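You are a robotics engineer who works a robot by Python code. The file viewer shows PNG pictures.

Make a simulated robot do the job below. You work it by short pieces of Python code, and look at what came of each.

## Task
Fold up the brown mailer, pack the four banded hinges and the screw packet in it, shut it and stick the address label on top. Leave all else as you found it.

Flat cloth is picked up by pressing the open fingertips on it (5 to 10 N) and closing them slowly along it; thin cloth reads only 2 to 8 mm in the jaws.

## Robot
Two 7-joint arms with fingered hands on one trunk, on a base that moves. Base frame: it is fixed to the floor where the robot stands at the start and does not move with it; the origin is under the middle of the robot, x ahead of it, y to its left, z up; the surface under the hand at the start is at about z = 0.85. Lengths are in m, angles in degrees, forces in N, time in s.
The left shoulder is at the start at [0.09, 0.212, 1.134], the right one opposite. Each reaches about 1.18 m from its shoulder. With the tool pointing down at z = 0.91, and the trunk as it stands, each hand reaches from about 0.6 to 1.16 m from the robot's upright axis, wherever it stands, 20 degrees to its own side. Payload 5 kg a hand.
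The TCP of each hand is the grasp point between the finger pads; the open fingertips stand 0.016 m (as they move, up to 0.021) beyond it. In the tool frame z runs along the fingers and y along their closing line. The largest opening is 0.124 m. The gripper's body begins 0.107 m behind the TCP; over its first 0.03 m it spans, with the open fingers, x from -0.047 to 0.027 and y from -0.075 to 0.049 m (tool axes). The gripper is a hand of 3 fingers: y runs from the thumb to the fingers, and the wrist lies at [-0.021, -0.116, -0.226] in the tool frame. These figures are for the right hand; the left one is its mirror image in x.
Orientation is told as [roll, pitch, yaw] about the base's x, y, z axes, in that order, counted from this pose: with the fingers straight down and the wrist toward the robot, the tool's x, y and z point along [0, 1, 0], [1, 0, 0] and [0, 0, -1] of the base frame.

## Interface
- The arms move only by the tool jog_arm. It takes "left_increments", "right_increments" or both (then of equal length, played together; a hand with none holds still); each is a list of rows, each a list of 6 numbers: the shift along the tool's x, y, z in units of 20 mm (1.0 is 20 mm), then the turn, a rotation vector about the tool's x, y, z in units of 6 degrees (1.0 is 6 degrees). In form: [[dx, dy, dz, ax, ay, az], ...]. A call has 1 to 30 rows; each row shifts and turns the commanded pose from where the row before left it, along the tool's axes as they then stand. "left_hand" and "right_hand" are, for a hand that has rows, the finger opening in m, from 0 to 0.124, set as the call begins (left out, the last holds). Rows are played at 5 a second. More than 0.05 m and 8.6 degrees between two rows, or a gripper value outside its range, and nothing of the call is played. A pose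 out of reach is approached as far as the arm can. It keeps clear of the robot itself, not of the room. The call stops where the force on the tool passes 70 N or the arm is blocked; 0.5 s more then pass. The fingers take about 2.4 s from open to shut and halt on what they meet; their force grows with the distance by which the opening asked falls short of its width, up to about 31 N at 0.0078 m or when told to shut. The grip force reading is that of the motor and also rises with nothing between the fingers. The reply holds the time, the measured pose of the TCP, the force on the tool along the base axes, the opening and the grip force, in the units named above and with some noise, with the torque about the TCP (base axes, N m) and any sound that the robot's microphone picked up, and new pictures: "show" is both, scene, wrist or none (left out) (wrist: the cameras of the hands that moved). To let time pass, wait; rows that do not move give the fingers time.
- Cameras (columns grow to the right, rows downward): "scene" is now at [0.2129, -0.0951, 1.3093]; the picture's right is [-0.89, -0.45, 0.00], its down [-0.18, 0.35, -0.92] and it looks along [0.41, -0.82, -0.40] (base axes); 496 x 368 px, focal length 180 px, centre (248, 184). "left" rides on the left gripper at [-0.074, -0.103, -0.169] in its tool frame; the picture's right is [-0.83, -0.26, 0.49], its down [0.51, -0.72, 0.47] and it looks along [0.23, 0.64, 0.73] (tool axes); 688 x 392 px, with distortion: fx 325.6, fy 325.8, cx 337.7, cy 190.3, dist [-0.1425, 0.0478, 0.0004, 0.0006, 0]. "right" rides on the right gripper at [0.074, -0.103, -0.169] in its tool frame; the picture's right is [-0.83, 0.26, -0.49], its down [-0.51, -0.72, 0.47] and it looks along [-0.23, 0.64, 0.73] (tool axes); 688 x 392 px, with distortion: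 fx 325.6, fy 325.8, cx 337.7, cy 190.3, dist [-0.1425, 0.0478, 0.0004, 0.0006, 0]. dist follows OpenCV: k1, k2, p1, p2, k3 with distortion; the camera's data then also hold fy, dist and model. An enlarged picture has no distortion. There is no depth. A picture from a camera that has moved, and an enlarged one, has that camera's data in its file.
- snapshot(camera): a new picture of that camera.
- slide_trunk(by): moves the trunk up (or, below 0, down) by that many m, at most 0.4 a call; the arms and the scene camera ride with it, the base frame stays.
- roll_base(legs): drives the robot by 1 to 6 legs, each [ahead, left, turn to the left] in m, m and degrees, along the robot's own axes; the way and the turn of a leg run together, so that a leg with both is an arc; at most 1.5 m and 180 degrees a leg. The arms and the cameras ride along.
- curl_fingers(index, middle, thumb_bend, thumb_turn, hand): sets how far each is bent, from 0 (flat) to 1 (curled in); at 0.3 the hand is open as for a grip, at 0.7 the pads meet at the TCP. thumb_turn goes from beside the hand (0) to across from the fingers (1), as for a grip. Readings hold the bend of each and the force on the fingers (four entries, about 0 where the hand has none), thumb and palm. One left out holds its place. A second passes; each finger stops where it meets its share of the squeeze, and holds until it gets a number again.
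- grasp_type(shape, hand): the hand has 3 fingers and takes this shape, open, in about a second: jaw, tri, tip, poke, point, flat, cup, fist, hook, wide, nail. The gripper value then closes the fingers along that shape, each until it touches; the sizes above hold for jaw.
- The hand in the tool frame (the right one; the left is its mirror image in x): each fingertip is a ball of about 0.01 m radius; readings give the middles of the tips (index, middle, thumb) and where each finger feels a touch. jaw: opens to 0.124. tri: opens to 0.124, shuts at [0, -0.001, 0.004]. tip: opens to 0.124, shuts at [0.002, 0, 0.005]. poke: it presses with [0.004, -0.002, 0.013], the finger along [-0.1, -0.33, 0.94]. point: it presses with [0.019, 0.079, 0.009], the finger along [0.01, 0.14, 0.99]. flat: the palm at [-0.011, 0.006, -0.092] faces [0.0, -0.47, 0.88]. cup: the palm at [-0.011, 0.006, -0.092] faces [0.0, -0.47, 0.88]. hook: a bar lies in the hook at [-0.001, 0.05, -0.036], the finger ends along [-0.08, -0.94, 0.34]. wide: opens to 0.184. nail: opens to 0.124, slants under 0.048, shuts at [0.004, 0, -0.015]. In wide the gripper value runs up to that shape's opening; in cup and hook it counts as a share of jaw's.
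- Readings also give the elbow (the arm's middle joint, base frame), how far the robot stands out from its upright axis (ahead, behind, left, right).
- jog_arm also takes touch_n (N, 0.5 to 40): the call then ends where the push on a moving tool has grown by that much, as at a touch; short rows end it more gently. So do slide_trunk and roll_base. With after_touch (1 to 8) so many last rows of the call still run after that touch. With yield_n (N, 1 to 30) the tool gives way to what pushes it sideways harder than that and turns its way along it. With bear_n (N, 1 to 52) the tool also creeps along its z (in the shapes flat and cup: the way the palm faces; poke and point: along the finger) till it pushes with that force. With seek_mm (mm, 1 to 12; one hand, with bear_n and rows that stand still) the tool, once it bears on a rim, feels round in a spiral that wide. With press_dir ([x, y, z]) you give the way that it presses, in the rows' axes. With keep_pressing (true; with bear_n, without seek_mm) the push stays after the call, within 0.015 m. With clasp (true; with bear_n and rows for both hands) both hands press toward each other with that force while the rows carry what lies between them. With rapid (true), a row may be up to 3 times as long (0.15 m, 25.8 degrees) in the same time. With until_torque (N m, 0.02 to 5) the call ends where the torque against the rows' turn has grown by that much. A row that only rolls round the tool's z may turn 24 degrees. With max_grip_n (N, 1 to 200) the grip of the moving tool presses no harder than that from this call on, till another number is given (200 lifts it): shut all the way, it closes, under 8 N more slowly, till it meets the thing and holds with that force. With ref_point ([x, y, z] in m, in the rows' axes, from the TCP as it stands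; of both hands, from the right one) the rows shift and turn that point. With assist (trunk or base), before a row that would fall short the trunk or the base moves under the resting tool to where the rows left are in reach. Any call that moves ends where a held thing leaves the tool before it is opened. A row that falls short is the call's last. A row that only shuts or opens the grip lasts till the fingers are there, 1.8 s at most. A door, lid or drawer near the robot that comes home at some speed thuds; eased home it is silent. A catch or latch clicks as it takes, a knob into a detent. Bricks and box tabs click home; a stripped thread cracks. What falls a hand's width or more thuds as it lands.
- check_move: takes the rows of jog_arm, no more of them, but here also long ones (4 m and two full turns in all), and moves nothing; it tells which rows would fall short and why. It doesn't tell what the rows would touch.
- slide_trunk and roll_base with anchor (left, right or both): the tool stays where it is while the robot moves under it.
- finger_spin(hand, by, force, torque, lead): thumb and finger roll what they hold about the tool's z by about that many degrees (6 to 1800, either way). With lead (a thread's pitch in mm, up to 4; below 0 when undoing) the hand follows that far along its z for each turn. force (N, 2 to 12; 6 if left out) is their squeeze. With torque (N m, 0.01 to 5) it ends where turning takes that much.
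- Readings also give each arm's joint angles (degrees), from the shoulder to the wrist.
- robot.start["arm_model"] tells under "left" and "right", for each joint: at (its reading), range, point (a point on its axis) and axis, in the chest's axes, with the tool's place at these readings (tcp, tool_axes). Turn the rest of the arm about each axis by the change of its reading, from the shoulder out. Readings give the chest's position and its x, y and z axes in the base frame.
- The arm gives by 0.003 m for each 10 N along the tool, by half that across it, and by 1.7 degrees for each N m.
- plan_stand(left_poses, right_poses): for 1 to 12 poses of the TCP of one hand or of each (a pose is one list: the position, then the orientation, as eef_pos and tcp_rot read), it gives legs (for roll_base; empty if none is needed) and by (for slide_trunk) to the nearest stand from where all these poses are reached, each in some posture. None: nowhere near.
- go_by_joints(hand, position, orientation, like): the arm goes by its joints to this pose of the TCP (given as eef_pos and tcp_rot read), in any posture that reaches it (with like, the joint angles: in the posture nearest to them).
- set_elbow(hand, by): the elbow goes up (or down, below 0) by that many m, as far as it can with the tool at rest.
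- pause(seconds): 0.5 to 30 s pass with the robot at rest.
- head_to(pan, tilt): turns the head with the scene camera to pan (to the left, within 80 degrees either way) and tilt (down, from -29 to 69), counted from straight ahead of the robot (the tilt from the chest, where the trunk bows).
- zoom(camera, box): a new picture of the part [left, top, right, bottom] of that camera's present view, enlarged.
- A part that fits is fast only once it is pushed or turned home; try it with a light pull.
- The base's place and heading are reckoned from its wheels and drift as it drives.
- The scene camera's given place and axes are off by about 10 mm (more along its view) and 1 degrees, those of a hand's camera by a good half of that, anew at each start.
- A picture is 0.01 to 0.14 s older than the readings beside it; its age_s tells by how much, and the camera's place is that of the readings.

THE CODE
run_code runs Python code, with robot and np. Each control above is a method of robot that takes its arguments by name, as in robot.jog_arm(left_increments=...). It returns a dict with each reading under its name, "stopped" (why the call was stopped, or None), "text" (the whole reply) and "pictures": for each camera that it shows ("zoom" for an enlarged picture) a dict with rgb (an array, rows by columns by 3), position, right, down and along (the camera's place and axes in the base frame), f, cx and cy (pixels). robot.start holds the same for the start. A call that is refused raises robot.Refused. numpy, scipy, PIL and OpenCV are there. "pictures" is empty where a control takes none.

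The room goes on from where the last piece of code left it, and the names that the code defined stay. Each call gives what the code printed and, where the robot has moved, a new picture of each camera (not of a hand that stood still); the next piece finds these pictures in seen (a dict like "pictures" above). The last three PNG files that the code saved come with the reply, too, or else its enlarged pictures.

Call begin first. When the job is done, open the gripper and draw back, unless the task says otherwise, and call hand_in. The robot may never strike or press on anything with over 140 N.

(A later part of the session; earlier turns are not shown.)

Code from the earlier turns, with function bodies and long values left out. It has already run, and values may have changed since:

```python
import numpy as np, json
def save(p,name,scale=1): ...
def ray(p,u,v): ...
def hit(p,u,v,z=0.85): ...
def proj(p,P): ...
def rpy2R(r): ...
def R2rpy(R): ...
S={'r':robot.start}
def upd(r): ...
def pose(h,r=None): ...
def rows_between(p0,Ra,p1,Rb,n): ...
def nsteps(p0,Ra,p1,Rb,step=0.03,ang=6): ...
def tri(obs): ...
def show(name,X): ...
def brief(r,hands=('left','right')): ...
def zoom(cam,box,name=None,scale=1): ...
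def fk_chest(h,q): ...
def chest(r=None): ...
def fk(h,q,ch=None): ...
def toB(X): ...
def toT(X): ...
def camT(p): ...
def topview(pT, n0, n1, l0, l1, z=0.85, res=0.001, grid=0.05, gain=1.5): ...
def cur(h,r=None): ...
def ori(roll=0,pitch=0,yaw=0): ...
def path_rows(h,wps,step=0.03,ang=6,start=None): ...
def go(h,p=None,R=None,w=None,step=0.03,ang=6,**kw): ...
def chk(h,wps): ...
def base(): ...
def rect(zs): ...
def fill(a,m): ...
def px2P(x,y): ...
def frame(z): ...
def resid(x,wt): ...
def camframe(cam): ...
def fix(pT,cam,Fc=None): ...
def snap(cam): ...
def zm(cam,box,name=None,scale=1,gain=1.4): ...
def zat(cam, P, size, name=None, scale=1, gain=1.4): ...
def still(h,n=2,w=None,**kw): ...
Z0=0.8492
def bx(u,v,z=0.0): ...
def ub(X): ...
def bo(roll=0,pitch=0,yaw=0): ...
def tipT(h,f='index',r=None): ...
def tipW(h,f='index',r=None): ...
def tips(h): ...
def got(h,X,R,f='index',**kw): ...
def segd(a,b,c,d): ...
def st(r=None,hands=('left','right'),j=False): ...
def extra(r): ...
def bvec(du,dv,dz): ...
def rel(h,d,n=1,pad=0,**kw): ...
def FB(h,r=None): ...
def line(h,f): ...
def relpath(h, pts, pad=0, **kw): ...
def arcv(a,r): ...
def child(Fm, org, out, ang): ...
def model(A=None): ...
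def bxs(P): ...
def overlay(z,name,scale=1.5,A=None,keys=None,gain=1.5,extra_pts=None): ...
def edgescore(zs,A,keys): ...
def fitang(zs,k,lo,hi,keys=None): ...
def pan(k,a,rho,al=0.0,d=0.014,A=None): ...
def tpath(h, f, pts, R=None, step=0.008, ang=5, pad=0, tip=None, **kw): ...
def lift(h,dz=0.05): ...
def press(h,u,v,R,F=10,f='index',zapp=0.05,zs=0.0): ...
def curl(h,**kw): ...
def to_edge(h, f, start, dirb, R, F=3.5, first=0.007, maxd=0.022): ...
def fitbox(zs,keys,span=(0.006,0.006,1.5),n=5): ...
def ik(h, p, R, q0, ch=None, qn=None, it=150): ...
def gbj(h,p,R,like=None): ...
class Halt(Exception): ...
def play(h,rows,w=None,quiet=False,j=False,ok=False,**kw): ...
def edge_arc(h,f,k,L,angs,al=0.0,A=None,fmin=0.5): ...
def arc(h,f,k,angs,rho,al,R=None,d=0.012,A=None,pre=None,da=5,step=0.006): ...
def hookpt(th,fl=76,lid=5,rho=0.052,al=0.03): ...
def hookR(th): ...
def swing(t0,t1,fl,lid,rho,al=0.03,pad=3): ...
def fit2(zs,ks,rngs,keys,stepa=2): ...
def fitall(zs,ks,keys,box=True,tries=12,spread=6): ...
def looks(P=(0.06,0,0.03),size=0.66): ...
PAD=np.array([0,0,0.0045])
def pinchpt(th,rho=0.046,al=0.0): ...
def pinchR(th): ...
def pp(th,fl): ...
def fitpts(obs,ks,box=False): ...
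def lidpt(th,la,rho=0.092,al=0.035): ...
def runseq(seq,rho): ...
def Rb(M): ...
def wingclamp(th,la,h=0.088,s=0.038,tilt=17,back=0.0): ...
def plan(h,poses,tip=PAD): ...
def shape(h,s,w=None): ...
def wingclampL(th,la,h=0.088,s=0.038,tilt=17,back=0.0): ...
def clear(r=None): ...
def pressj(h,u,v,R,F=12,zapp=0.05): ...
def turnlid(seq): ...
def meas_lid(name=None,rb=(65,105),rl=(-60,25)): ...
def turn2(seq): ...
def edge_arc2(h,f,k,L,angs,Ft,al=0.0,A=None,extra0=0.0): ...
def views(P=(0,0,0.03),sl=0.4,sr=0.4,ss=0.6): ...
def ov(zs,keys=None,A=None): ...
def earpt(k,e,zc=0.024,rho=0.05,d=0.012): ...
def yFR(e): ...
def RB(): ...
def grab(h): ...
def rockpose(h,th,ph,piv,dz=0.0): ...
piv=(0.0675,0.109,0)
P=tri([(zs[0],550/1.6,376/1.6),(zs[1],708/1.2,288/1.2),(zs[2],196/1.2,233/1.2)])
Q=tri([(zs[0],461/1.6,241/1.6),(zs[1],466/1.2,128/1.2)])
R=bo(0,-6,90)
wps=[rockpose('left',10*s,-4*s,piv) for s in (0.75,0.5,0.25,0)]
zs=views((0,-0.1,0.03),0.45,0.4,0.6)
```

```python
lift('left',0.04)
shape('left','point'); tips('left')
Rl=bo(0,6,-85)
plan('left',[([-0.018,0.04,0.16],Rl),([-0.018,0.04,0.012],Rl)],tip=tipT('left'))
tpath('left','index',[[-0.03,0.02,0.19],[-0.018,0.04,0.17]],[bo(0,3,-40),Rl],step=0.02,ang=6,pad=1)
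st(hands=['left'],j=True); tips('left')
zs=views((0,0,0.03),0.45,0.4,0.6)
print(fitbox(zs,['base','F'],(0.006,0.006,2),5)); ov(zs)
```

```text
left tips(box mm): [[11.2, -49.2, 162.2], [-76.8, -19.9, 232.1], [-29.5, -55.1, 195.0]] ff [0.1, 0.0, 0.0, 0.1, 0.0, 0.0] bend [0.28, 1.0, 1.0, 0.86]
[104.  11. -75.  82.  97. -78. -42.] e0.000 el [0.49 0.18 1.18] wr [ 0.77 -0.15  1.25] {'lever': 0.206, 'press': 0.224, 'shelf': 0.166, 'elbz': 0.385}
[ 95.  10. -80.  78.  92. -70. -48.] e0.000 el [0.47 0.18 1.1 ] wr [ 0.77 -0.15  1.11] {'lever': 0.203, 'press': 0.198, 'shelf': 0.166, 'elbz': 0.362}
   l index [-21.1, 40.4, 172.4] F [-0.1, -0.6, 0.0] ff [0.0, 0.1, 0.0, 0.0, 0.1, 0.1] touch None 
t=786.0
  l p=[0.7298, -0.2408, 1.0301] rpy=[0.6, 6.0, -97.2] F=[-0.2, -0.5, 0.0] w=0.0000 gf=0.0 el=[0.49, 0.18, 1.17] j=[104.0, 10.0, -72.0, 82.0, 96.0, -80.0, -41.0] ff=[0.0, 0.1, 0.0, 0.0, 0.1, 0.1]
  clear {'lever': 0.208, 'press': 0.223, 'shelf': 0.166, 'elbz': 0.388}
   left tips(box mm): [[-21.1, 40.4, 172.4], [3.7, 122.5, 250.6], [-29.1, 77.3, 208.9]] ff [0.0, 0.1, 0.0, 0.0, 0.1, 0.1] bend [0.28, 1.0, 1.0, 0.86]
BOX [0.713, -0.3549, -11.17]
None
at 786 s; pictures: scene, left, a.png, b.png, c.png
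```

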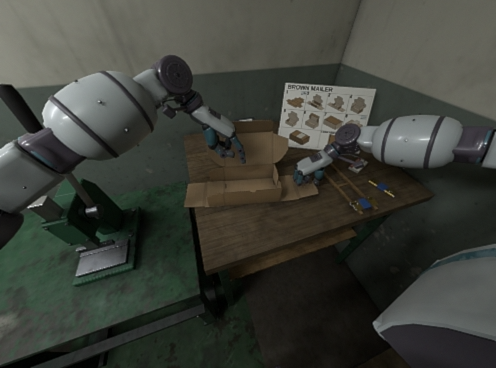

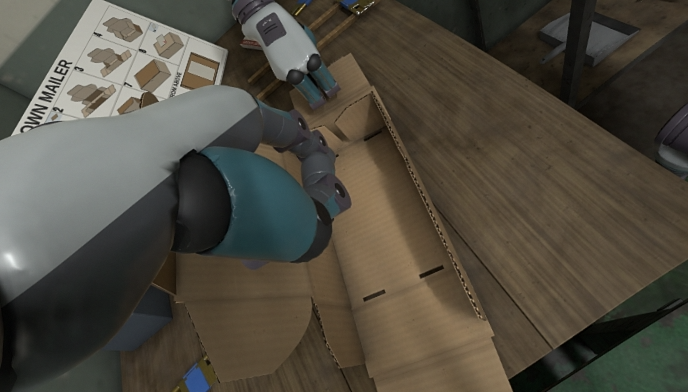

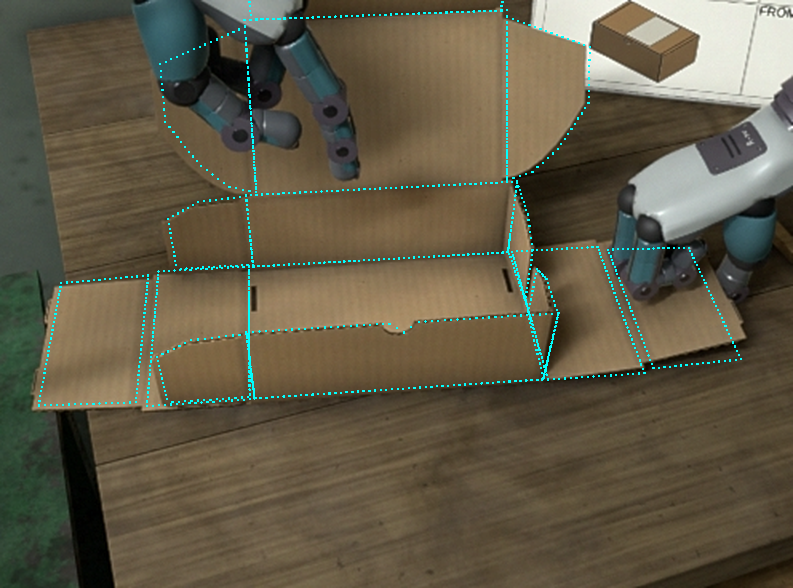

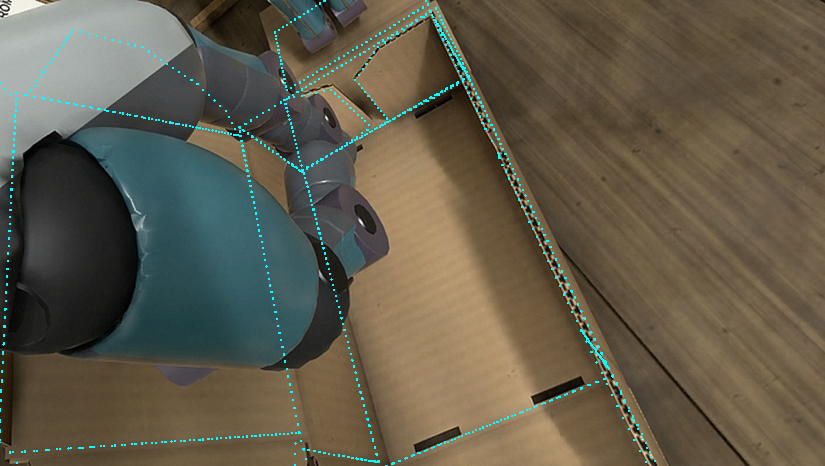

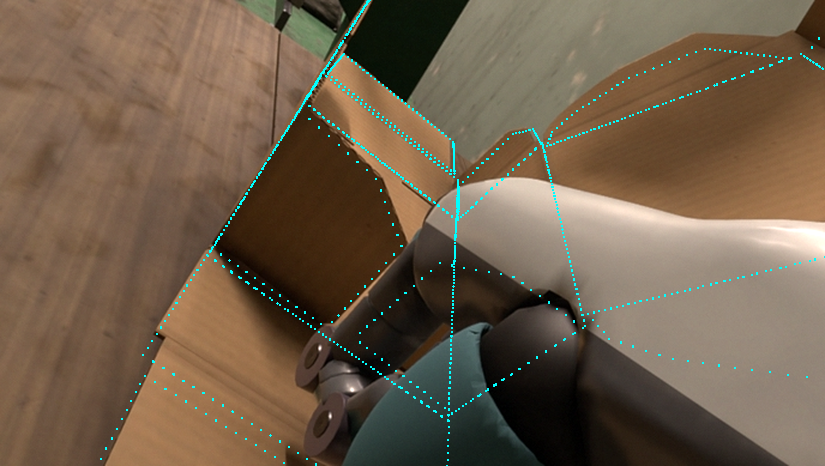

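```python
Rl=bo(0,6,-85)
press('left',-0.018,0.042,Rl,F=18)
def sidept(k,aO,e,rho,u,d=0.012):
    P=pan(k+'i',e,rho,0,d,{k:aO,k+'s':e}); P[0]=u; return P
line('right','thumb')
for a,e in [(10,3),(20,7),(35,10),(50,10),(70,10),(90,10),(90,25),(90,45),(90,52)]: print(a,e,sidept('R',a,e,0.052,-0.006).round(4))
seq=[(10,4,-6),(15,6,-7),(20,8,-8),(25,9,-9),(30,10,-10),(35,10,-11),(40,10,-12),(45,10,-13),(50,10,-14)]
tpath('right','thumb',[sidept('R',a,e,0.05,-0.006) for a,e,p in seq],[bo(0,p,90) for a,e,p in seq],step=0.007,pad=3)
line('left','index')
zs=[zat('scene',bx(0,-0.15,0.06),0.35,'a.png',1.6),zat('left',bx(0,-0.15,0.06),0.3,'b.png',1.2),zat('right',bx(0,-0.15,0.06),0.3,'c.png',1.2)]
```

```text
l index [-16.8, 40.6, 16.9] F [0.5, -0.2, 0.1] ff [0.0, 0.0, 0.1, 0.0, 0.0, 0.0] touch None 
   l index [-15.2, 40.1, 12.4] F [-0.1, 3.1, 11.5] ff [14.8, 0.0, 0.0, 0.0, 0.0, 0.0] touch [[-0.0192, 0.0848, 0.0069], None, None] 
   r thumb [-4.5, -241.1, 16.6] F [-0.0, -0.2, -0.4] ff [0.0, 0.0, 0.1, 0.0, 0.5, 0.1] touch [None, None, [0.0029, -0.0319, -0.0261]] 
10 3 [-0.006  -0.2418  0.0202]
20 7 [-0.006  -0.2344  0.0507]
35 10 [-0.006  -0.2139  0.0861]
50 10 [-0.006  -0.1889  0.1105]
70 10 [-0.006  -0.1473  0.1313]
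90 10 [-0.006  -0.1011  0.1366]
90 25 [-0.006  -0.0735  0.1257]
90 45 [-0.006  -0.0513  0.0935]
90 52 [-0.006  -0.0493  0.0798]
   r thumb [-2.9, -191.1, 107.0] F [-0.0, -0.5, -0.5] ff [0.0, 0.0, 0.0, 0.0, 0.7, 0.1] touch [None, None, [0.0035, -0.0251, -0.0178]] 
   l index [-16.1, 40.9, 11.6] F [-1.3, 5.8, 16.9] ff [16.7, 0.0, 0.0, 0.0, 0.0, 0.0] touch [[-0.0187, 0.0855, 0.007], None, None]
at 797 s; pictures: scene, right, left, a.png, b.png, c.png
```

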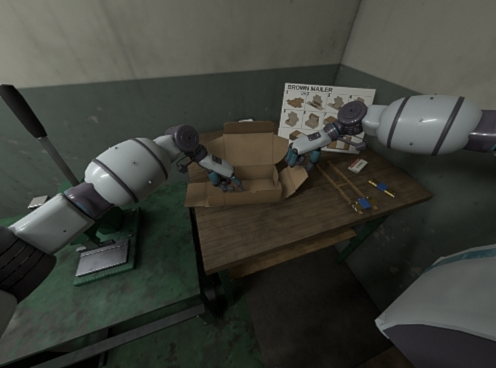

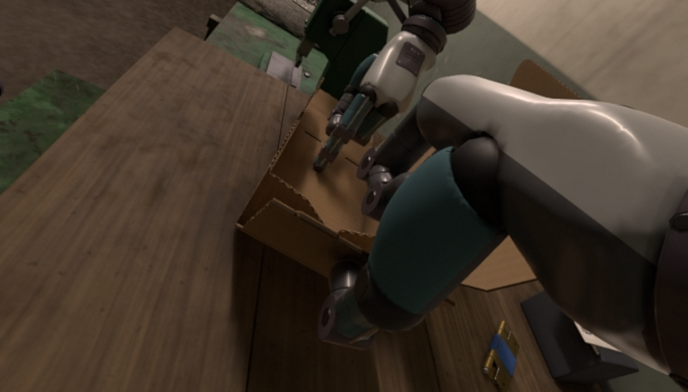

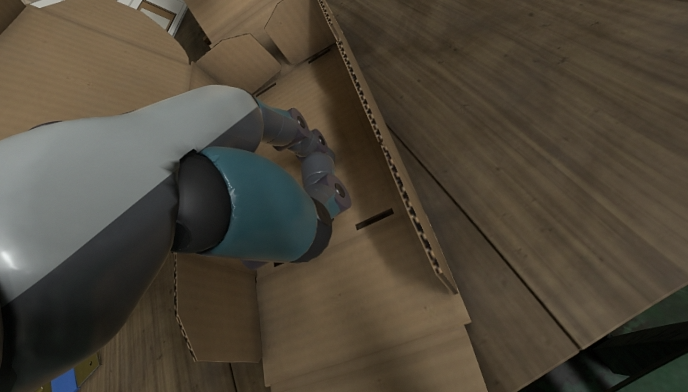

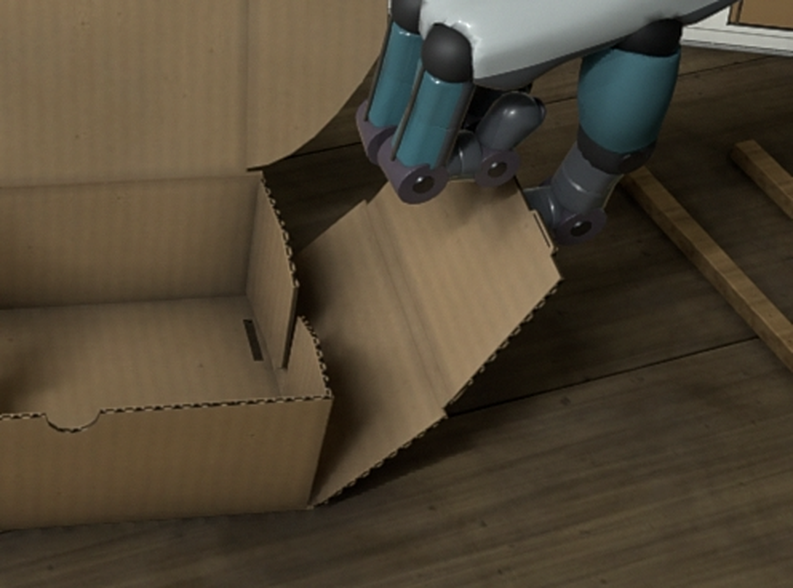

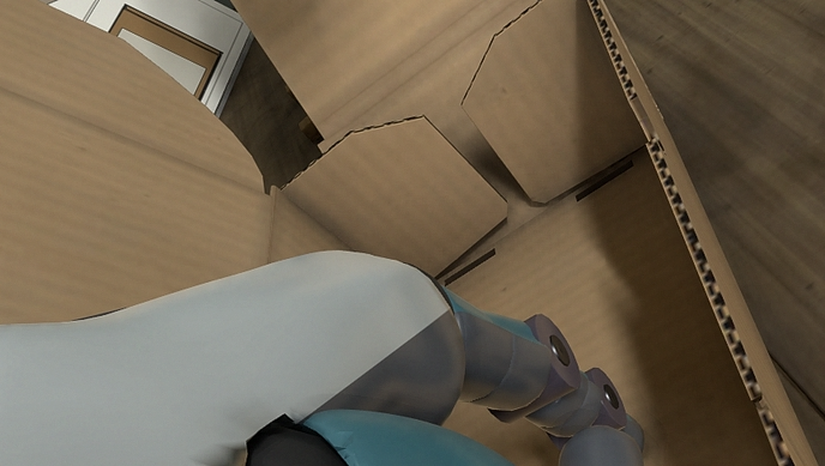

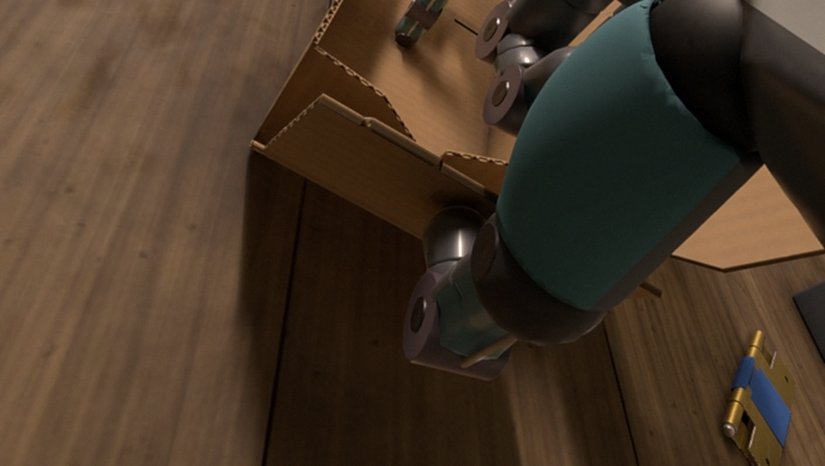

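```python
seq=[(a,9,-14-(a-50)*0.1) for a in range(55,91,5)]+[(90,e,-18+(e-10)*0.4) for e in (12,15,18,21,24)]
tpath('right','thumb',[sidept('R',a,e,0.05,-0.004) for a,e,p in seq],[bo(0,p,90) for a,e,p in seq],step=0.007,pad=3)
line('left','index')
zs=[zat('scene',bx(0,-0.09,0.07),0.35,'a.png',1.6),zat('left',bx(0,-0.1,0.06),0.3,'b.png',1.2),zat('right',bx(0,-0.1,0.06),0.3,'c.png',1.2)]
```

```text
r thumb [-6.3, -75.0, 125.1] F [0.2, -1.1, 1.2] ff [0.0, 0.0, 0.0, 0.0, 1.7, 0.0] touch [None, None, [0.0083, -0.0282, -0.0052]] 
   l index [-15.9, 39.8, 11.4] F [-1.0, 4.9, 16.8] ff [16.9, 0.1, 0.1, 0.0, 0.0, 0.1] touch [[-0.0199, 0.0855, 0.0076], None, None]
at 802 s; pictures: scene, right, a.png, b.png, c.png
```

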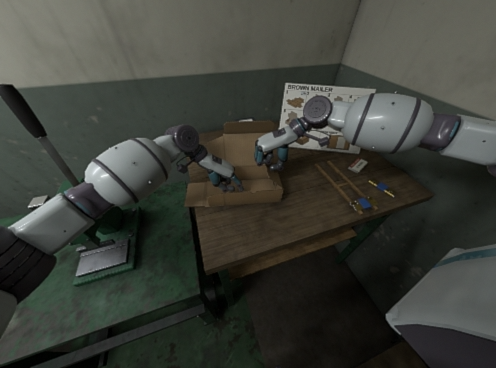

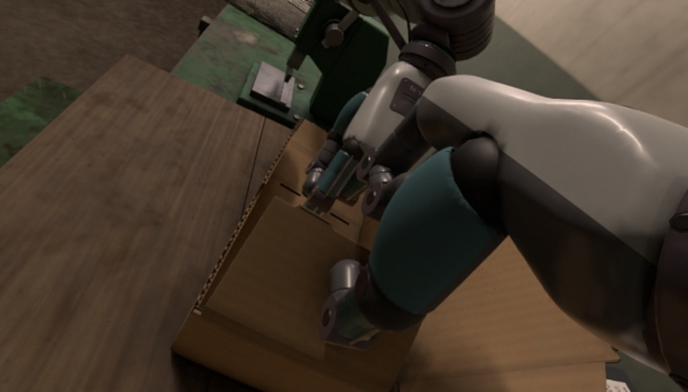

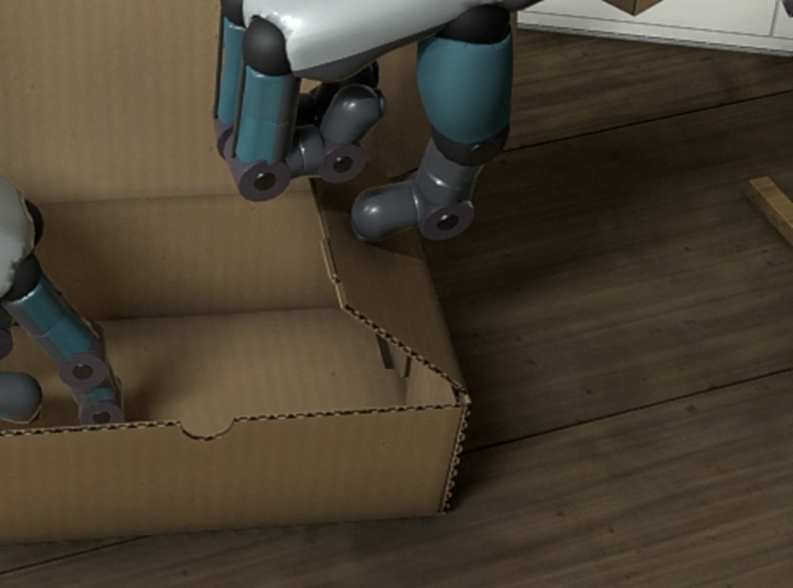

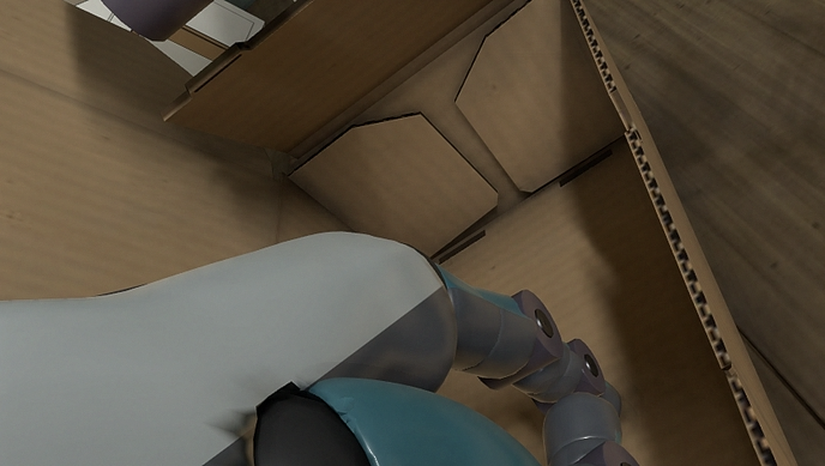

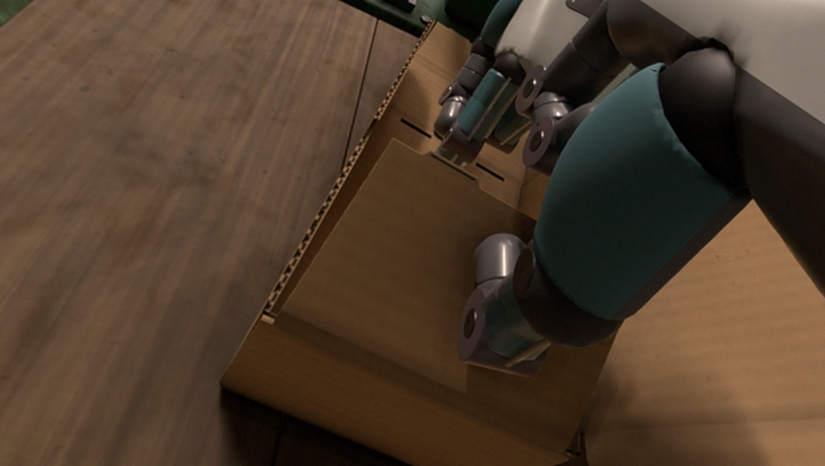

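```python
seq=[(90,e,-12+(e-24)*0.8) for e in (27,30,33,36,39,42,45,48,51,54)]
tpath('right','thumb',[sidept('R',a,e,0.046,-0.004) for a,e,p in seq],[bo(0,p,90) for a,e,p in seq],step=0.007,pad=3)
line('left','index')
zs=[zat('scene',bx(0,-0.06,0.07),0.35,'a.png',1.6),zat('left',bx(0,-0.1,0.06),0.3,'b.png',1.2),zat('right',bx(0,-0.1,0.06),0.3,'c.png',1.2)]
```

```text
r thumb [-3.1, -55.5, 78.1] F [-0.0, 0.2, 1.4] ff [0.0, 0.0, 0.0, 0.0, 1.4, 0.0] touch [None, None, [0.0068, -0.031, -0.0057]] 
   l index [-15.7, 39.7, 10.9] F [-0.8, 3.7, 17.2] ff [17.7, 0.0, 0.0, 0.0, 0.0, 0.0] touch [[-0.0192, 0.0854, 0.0073], None, None]
at 805 s; pictures: scene, right, a.png, b.png, c.png
```

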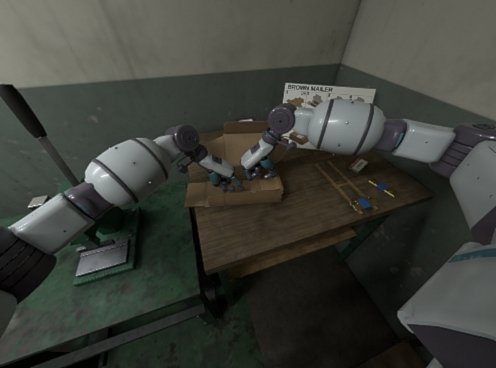

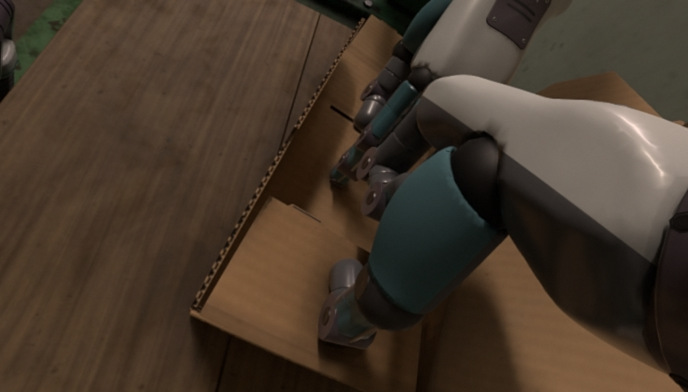

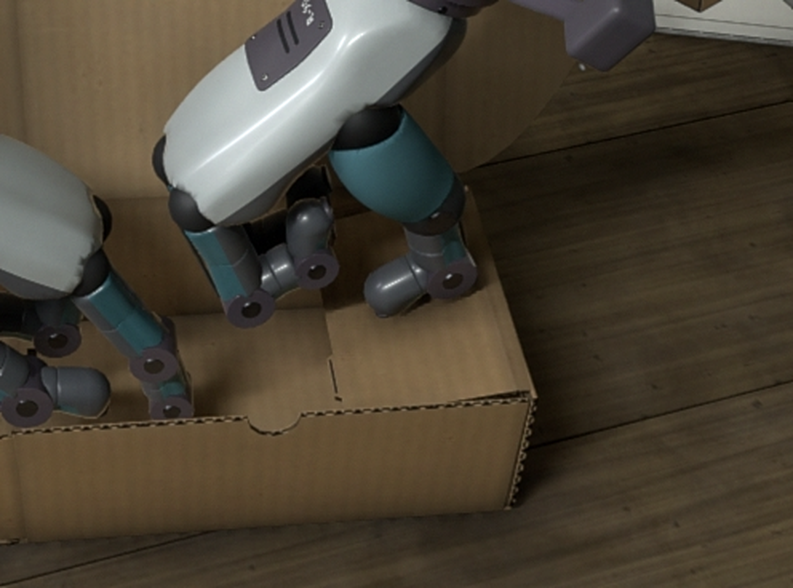

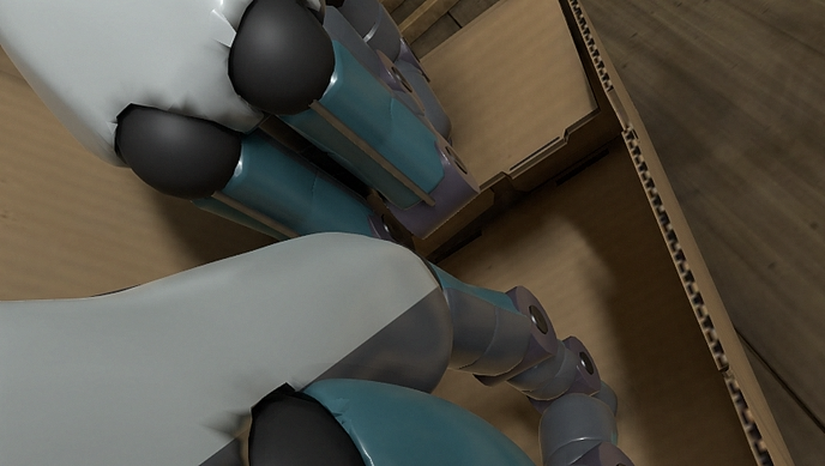

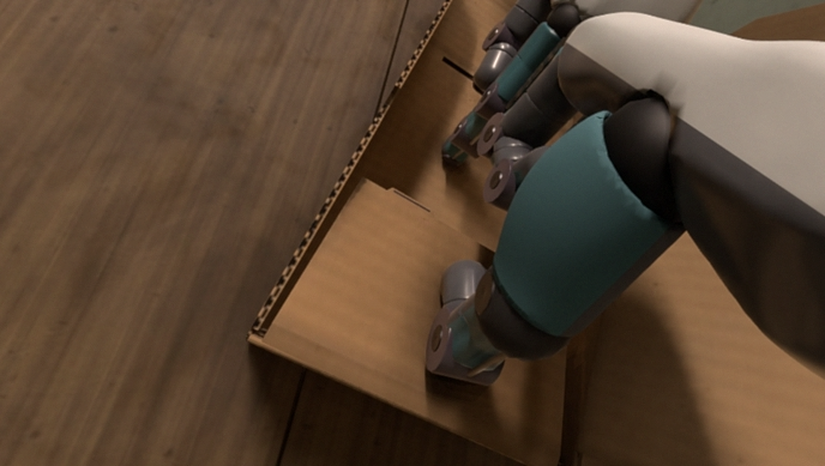

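```python
seq=[(90,57,15),(90,60,18),(90,63,21)]
tpath('right','thumb',[sidept('R',a,e,0.046,-0.004) for a,e,p in seq],[bo(0,p,90) for a,e,p in seq],step=0.007,pad=5)
line('left','index')
z1=zat('scene',bx(0,-0.06,0.07),0.35,'a.png',1.6)
seq=[(90,55,13),(90,45,5),(90,35,0),(85,30,-3),(75,28,-5),(65,25,-5),(55,22,-5)]
for a,e,p in seq:
    tpath('right','thumb',[sidept('R',a,e,0.046,-0.004)],[bo(0,p,90)],step=0.008,pad=1)
z2=zat('scene',bx(0,-0.1,0.07),0.35,'b.png',1.6)
```

```text
r thumb [-3.9, -56.2, 62.6] F [-0.5, 0.9, 2.1] ff [0.1, 0.0, 0.0, 0.0, 2.1, 0.1] touch [None, None, [0.0073, -0.0379, -0.0057]] 
   l index [-15.0, 41.7, 11.2] F [-1.2, 2.8, 18.0] ff [18.1, 0.0, 0.0, 0.0, 0.0, 0.0] touch [[-0.0183, 0.0846, 0.0062], None, None] 
   r thumb [-3.9, -55.1, 76.1] F [0.7, -1.0, 1.5] ff [0.0, 0.0, 0.0, 0.0, 0.9, 0.1] touch [None, None, [0.0072, -0.0298, -0.0046]] 
   r thumb [-3.3, -57.3, 91.7] F [0.2, -0.1, 0.5] ff [0.1, 0.0, 0.0, 0.0, 0.5, 0.1] touch [None, None, [0.0097, -0.0271, -0.0047]] 
   r thumb [-6.2, -66.8, 110.3] F [-0.0, 0.2, 0.0] ff [0.1, 0.0, 0.0, 0.0, 0.4, 0.1] touch None 
   r thumb [-4.0, -79.5, 119.1] F [0.6, -0.4, 0.7] ff [0.0, 0.0, 0.0, 0.0, 0.2, 0.0] touch None 
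   r thumb [-4.6, -105.9, 124.3] F [0.1, 0.3, -0.5] ff [0.1, 0.1, 0.1, 0.0, 0.0, 0.1] touch None 
   r thumb [-2.5, -130.3, 123.1] F [0.2, 0.2, 0.5] ff [0.0, 0.0, 0.1, 0.0, 0.0, 0.1] touch None 
   r thumb [-5.3, -158.0, 116.1] F [0.7, -0.3, -0.1] ff [0.1, 0.1, 0.0, 0.0, 0.0, 0.1] touch None
at 816 s; pictures: scene, right, a.png, b.png
```

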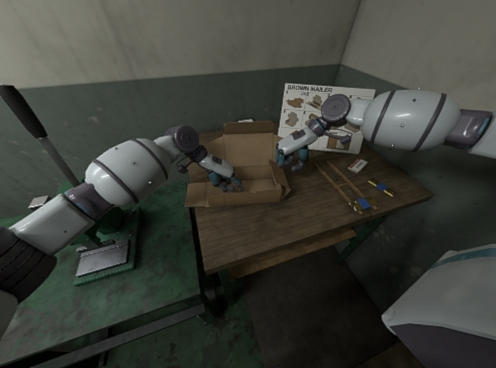

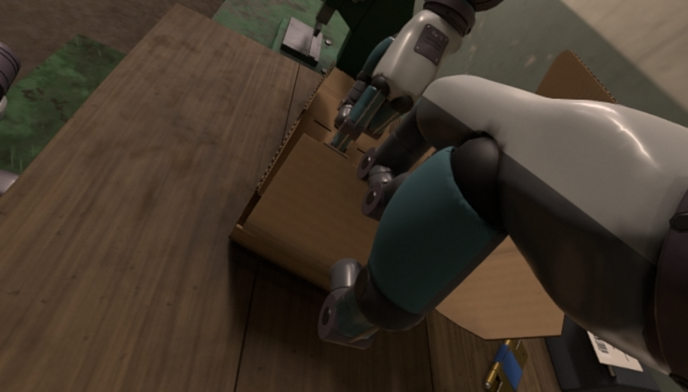

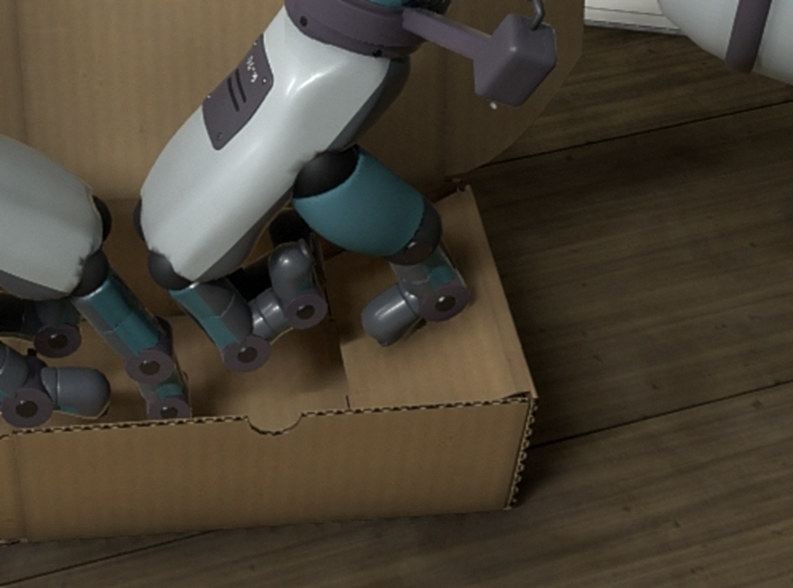

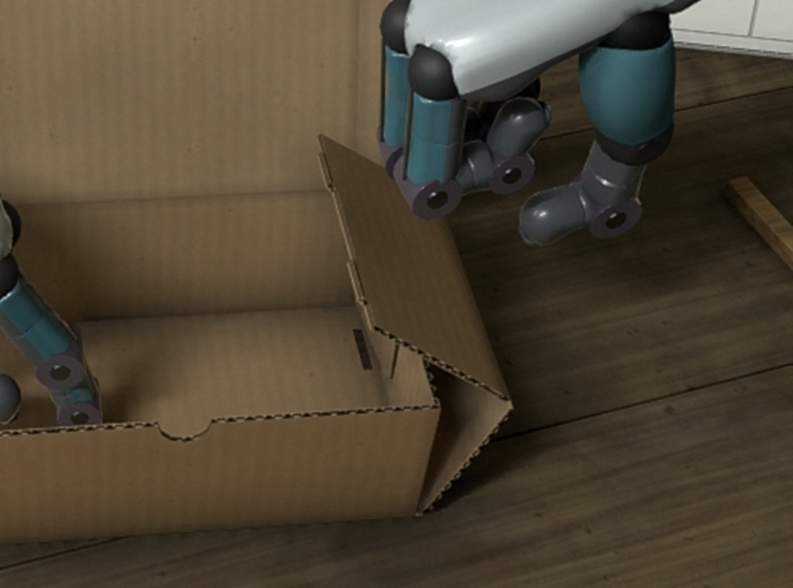

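```python
tpath('right','thumb',[[-0.004,-0.2,0.18]],bo(0,-10,90),step=0.015,pad=1)
shape('right','jaw',0.06); r=upd(robot.pause(seconds=1.0)); tips('right'); print(S['r']['right_fingertips'])
def jawpose(Pf,Pt,sg,u0):
    # Pf,Pt: (v,z) of finger and thumb tips; sg=-1 right side (yaw 90), +1 left side (yaw -90)
    Pf=np.array(Pf);Pt=np.array(Pt); d=Pf-Pt; D=np.hypot(*d); pit=-np.degrees(np.arctan2(d[1],abs(d[0])))
    M=(Pf+Pt)/2; return [u0,M[0],M[1]],pit,D-0.021
def rollsteps(k,u0=-0.003,rho=0.046):
    sg=1 if k=='L' else -1; out=[]
    for a,e,th in [(62,33,None),(75,34,None),(85,37,None),(90,41,None),(90,45,None),(90,50,(0.126,0.056)),(90,55,(0.1235,0.053)),(90,60,(0.1225,0.05)),(90,65,(0.122,0.047)),(90,70,(0.122,0.043)),(90,75,(0.1215,0.039)),(90,80,(0.1215,0.036)),(90,85,(0.121,0.033))]:
        Pf=sidept(k,a,e,rho,u0,0.011)[1:]
        Pt=Pf+0.081*np.array([sg*np.cos(np.radians(25)),-np.sin(np.radians(25))]) if th is None else np.array([sg*th[0],th[1]])
        out.append(jawpose(Pf,Pt,sg,u0)+(Pf,Pt))
    return out
RS=rollsteps('R')
for s_ in RS: print(np.round(s_[0],4),round(s_[1],1),round(s_[2],4),s_[3].round(4),s_[4].round(4))
plan('right',[(s_[0],bo(0,s_[1],90)) for s_ in RS[::3]])
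```

```text
r thumb [-2.5, -198.3, 181.8] F [-0.7, -0.6, -0.3] ff [0.0, 0.0, 0.1, 0.0, 0.0, 0.0] touch None 
   right tips(box mm): [[-8.2, -123.0, 171.7], [15.6, -122.4, 172.5], [0.3, -201.0, 159.8]] ff [0.1, 0.1, 0.1, 0.1, 0.1, 0.1] bend [0.51, 0.51, 0.51, 1.0]
[[0.0083, 0.0386, 0.0054], [-0.0155, 0.0392, 0.0048], [0.0, -0.0404, 0.0043]]
[-0.003  -0.1595  0.1012] -25.0 0.06 [-0.1228  0.1183] [-0.1962  0.084 ]
[-0.003  -0.1318  0.1002] -25.0 0.06 [-0.0951  0.1174] [-0.1685  0.0831]
[-0.003  -0.1088  0.0919] -25.0 0.06 [-0.0721  0.1091] [-0.1455  0.0748]
[-0.003  -0.0964  0.082 ] -25.0 0.06 [-0.0597  0.0991] [-0.1331  0.0649]
[-0.003  -0.094   0.0753] -25.0 0.06 [-0.0573  0.0925] [-0.1308  0.0582]
[-0.003  -0.0908  0.0699] -21.6 0.0546 [-0.0557  0.0838] [-0.126  0.056]
[-0.003  -0.0895  0.064 ] -17.9 0.0505 [-0.0555  0.075 ] [-0.1235  0.053 ]
[-0.003  -0.0896  0.0582] -13.9 0.0468 [-0.0567  0.0663] [-0.1225  0.05  ]
[-0.003  -0.0907  0.0525] -10.0 0.0425 [-0.0594  0.058 ] [-0.122  0.047]
[-0.003  -0.0927  0.0467] -7.2 0.038 [-0.0635  0.0504] [-0.122  0.043]
[-0.003  -0.0951  0.0413] -4.9 0.0319 [-0.0687  0.0435] [-0.1215  0.039 ]
[-0.003  -0.0983  0.0369] -2.1 0.0255 [-0.0751  0.0377] [-0.1215  0.036 ]
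[-0.003  -0.1016  0.0331] -0.2 0.0178 [-0.0822  0.0331] [-0.121  0.033]
[ 72.  92. -66. 101. 156. -51. -93.] e0.000 el [ 0.26 -0.85  1.26] wr [ 0.66 -0.71  1.11] {'lever': 0.2, 'press': 0.196, 'shelf': 0.156, 'elbz': 0.343}
[ 72.  86. -66. 104. 151. -45. -88.] e0.000 el [ 0.29 -0.83  1.23] wr [ 0.67 -0.65  1.09] {'lever': 0.2, 'press': 0.196, 'shelf': 0.169, 'elbz': 0.343}
[ 74.  85. -66. 105. 137. -45. -76.] e0.000 el [ 0.31 -0.83  1.22] wr [ 0.68 -0.62  1.1 ] {'lever': 0.2, 'press': 0.196, 'shelf': 0.174, 'elbz': 0.343}
[ 78.  82. -68. 107. 119. -48. -60.] e0.000 el [ 0.32 -0.82  1.21] wr [ 0.69 -0.59  1.11] {'lever': 0.2, 'press': 0.196, 'shelf': 0.181, 'elbz': 0.343}
[ 80.  81. -69. 107. 110. -52. -53.] e0.000 el [ 0.33 -0.82  1.21] wr [ 0.69 -0.57  1.11] {'lever': 0.2, 'press': 0.196, 'shelf': 0.185, 'elbz': 0.343}
at 824 s; pictures: scene, right
```

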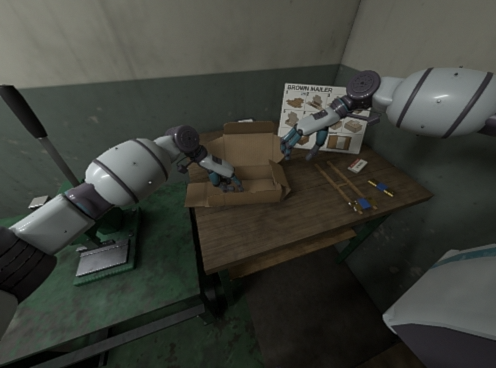

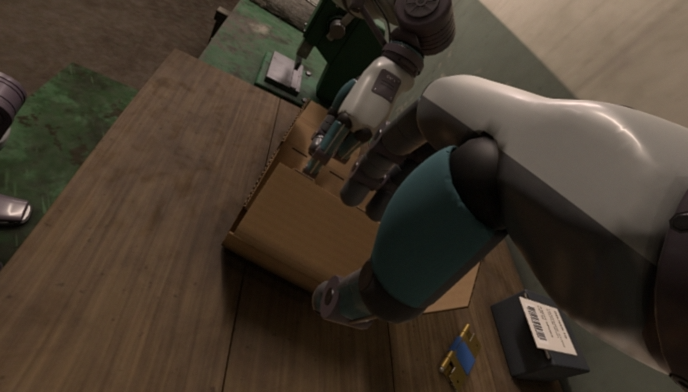

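```python
wps=[(bx(*s_[0])-bo(0,s_[1],90)@PAD,bo(0,s_[1],90)) for s_ in RS]
chk('right',wps)
s0=RS[0]
tpath('right','index',[[s0[0][0],s0[0][1]-0.005,s0[0][2]+0.025]]+[s_[0] for s_ in RS[:5]],[bo(0,-25,90)]*6,step=0.007,pad=3,tip=PAD,max_grip_n=30)
tips('right')
zs=[zat('scene',bx(0,-0.09,0.07),0.35,'a.png',1.6),zat('left',bx(0,-0.1,0.06),0.3,'b.png',1.2),zat('right',bx(0,-0.1,0.06),0.3,'c.png',1.2)]
```

```text
every row is in reach
   r index [-11.4, -59.3, 93.2] F [0.0, -0.0, 0.4] ff [0.0, 0.4, 0.1, 0.0, 0.1, 0.0] touch [None, [-0.0122, 0.0381, 0.0159], None] 
   right tips(box mm): [[-11.4, -59.3, 93.2], [12.4, -59.2, 94.0], [-3.5, -131.3, 60.4]] ff [0.0, 0.4, 0.1, 0.0, 0.1, 0.0] bend [0.51, 0.51, 0.51, 1.0]
at 830 s; pictures: scene, right, left, a.png, b.png, c.png
```

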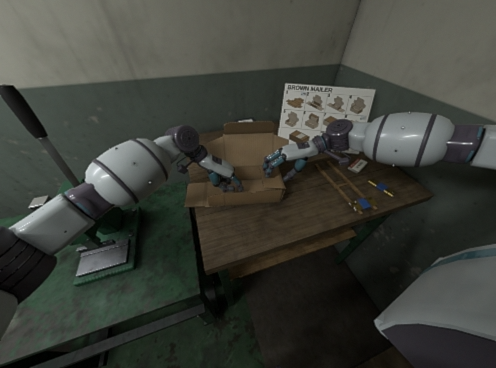

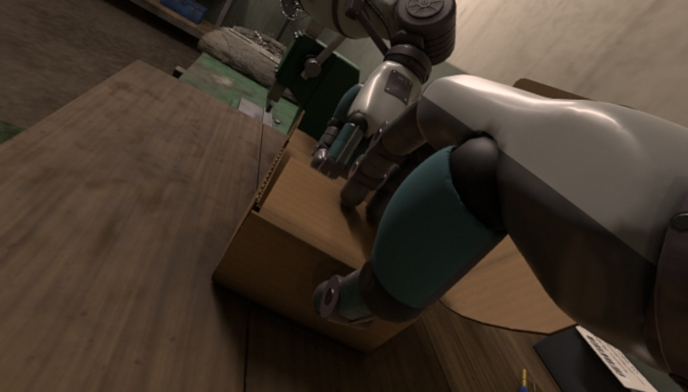

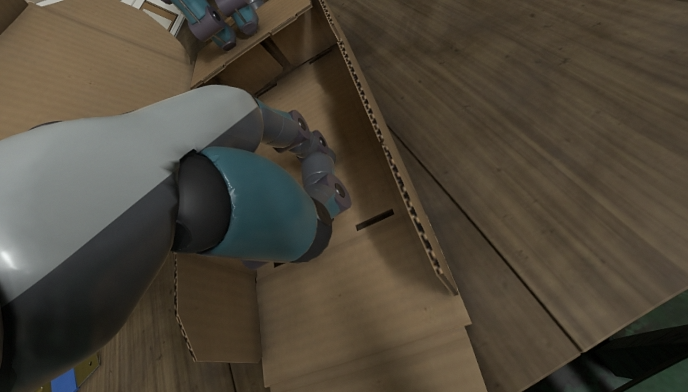

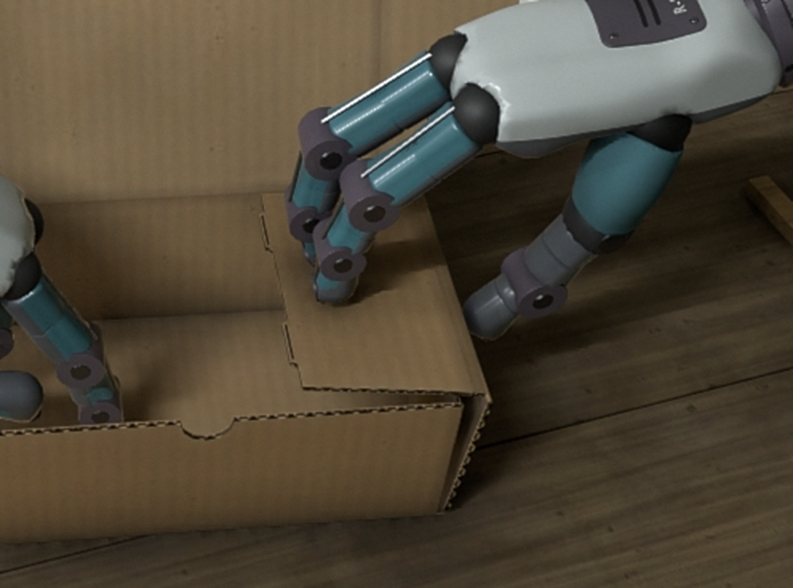

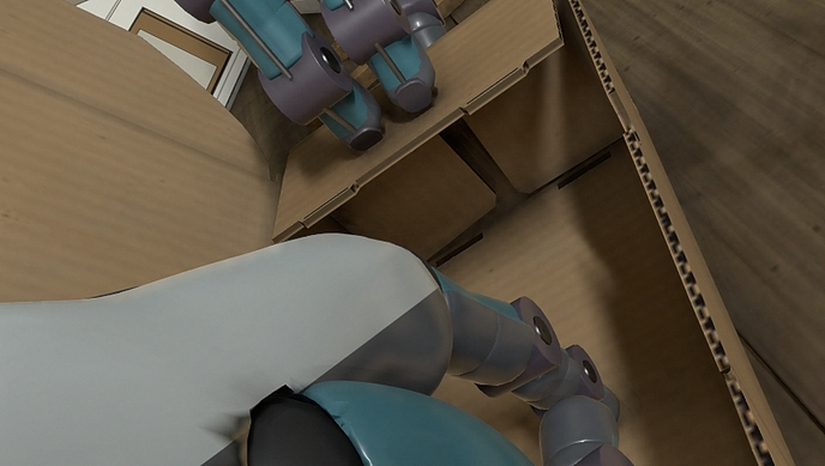

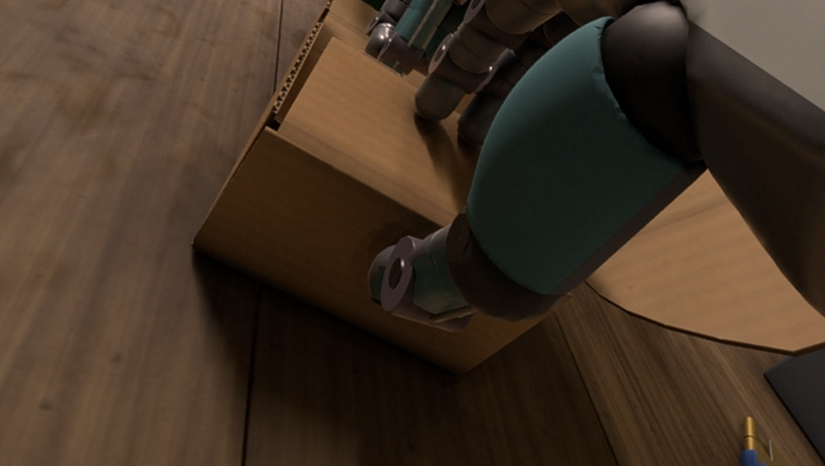

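```python
def rollgo(h,s_,yaw):
    R=bo(0,s_[1],yaw); rows=path_rows(h,[(bx(*s_[0])-R@PAD,R)],0.004,2.5)+[[0]*6]*2
    r=play(h,rows,w=s_[2]+0.0015,quiet=True); tips(h); print('     F',FB(h).round(1),'w %.4f'%r[h+'_opening'] if h+'_opening' in r else '', [x for x in r['text'].split('\n') if 'sound' in x.lower() or 'click' in x.lower()])
    return r
for s_ in RS[5:11]: r=rollgo('right',s_,90)
zs=[zat('scene',bx(0,-0.09,0.05),0.3,'a.png',1.6),zat('left',bx(0,-0.1,0.04),0.25,'b.png',1.2),zat('right',bx(0,-0.1,0.05),0.3,'c.png',1.2)]
```

```text
right tips(box mm): [[-10.7, -55.6, 81.7], [11.0, -55.5, 82.7], [-4.2, -126.5, 55.0]] ff [0.0, 0.8, 0.0, 0.1, 0.1, 0.0] bend [0.52, 0.52, 0.52, 1.0]
     F [-0.5  0.2  0.8]  []
   right tips(box mm): [[-10.7, -55.2, 77.6], [12.8, -55.4, 77.1], [-1.5, -125.6, 57.0]] ff [0.1, 0.7, 0.0, 0.1, 0.0, 0.1] bend [0.53, 0.53, 0.52, 1.0]
     F [-0.1 -0.   0.7]  []
   right tips(box mm): [[-11.6, -56.6, 63.9], [11.5, -56.4, 63.7], [-4.0, -123.4, 49.2]] ff [0.0, 1.6, 0.0, 0.1, 0.0, 0.0] bend [0.55, 0.54, 0.53, 1.0]
     F [-0.8  0.3  1.6]  []
   right tips(box mm): [[-11.4, -58.6, 59.2], [12.0, -58.7, 59.5], [-3.8, -122.1, 50.1]] ff [0.0, 1.6, 0.0, 0.1, 0.0, 0.0] bend [0.56, 0.55, 0.55, 1.0]
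     F [0.4 0.5 0.8]  []
   right tips(box mm): [[-11.3, -64.5, 48.7], [12.2, -63.7, 49.4], [-3.0, -123.9, 43.7]] ff [1.1, 1.3, 0.0, 0.0, 0.0, 0.1] bend [0.57, 0.57, 0.56, 1.0]
     F [0.  1.3 2.4]  []
   right tips(box mm): [[-10.0, -69.6, 42.0], [13.2, -68.8, 42.7], [-3.5, -118.8, 41.5]] ff [1.9, 0.6, 0.1, 0.0, 0.5, 0.1] bend [0.6, 0.6, 0.59, 1.0]
     F [1.4 2.1 1.6]  []
at 837 s; pictures: scene, right, a.png, b.png, c.png
```

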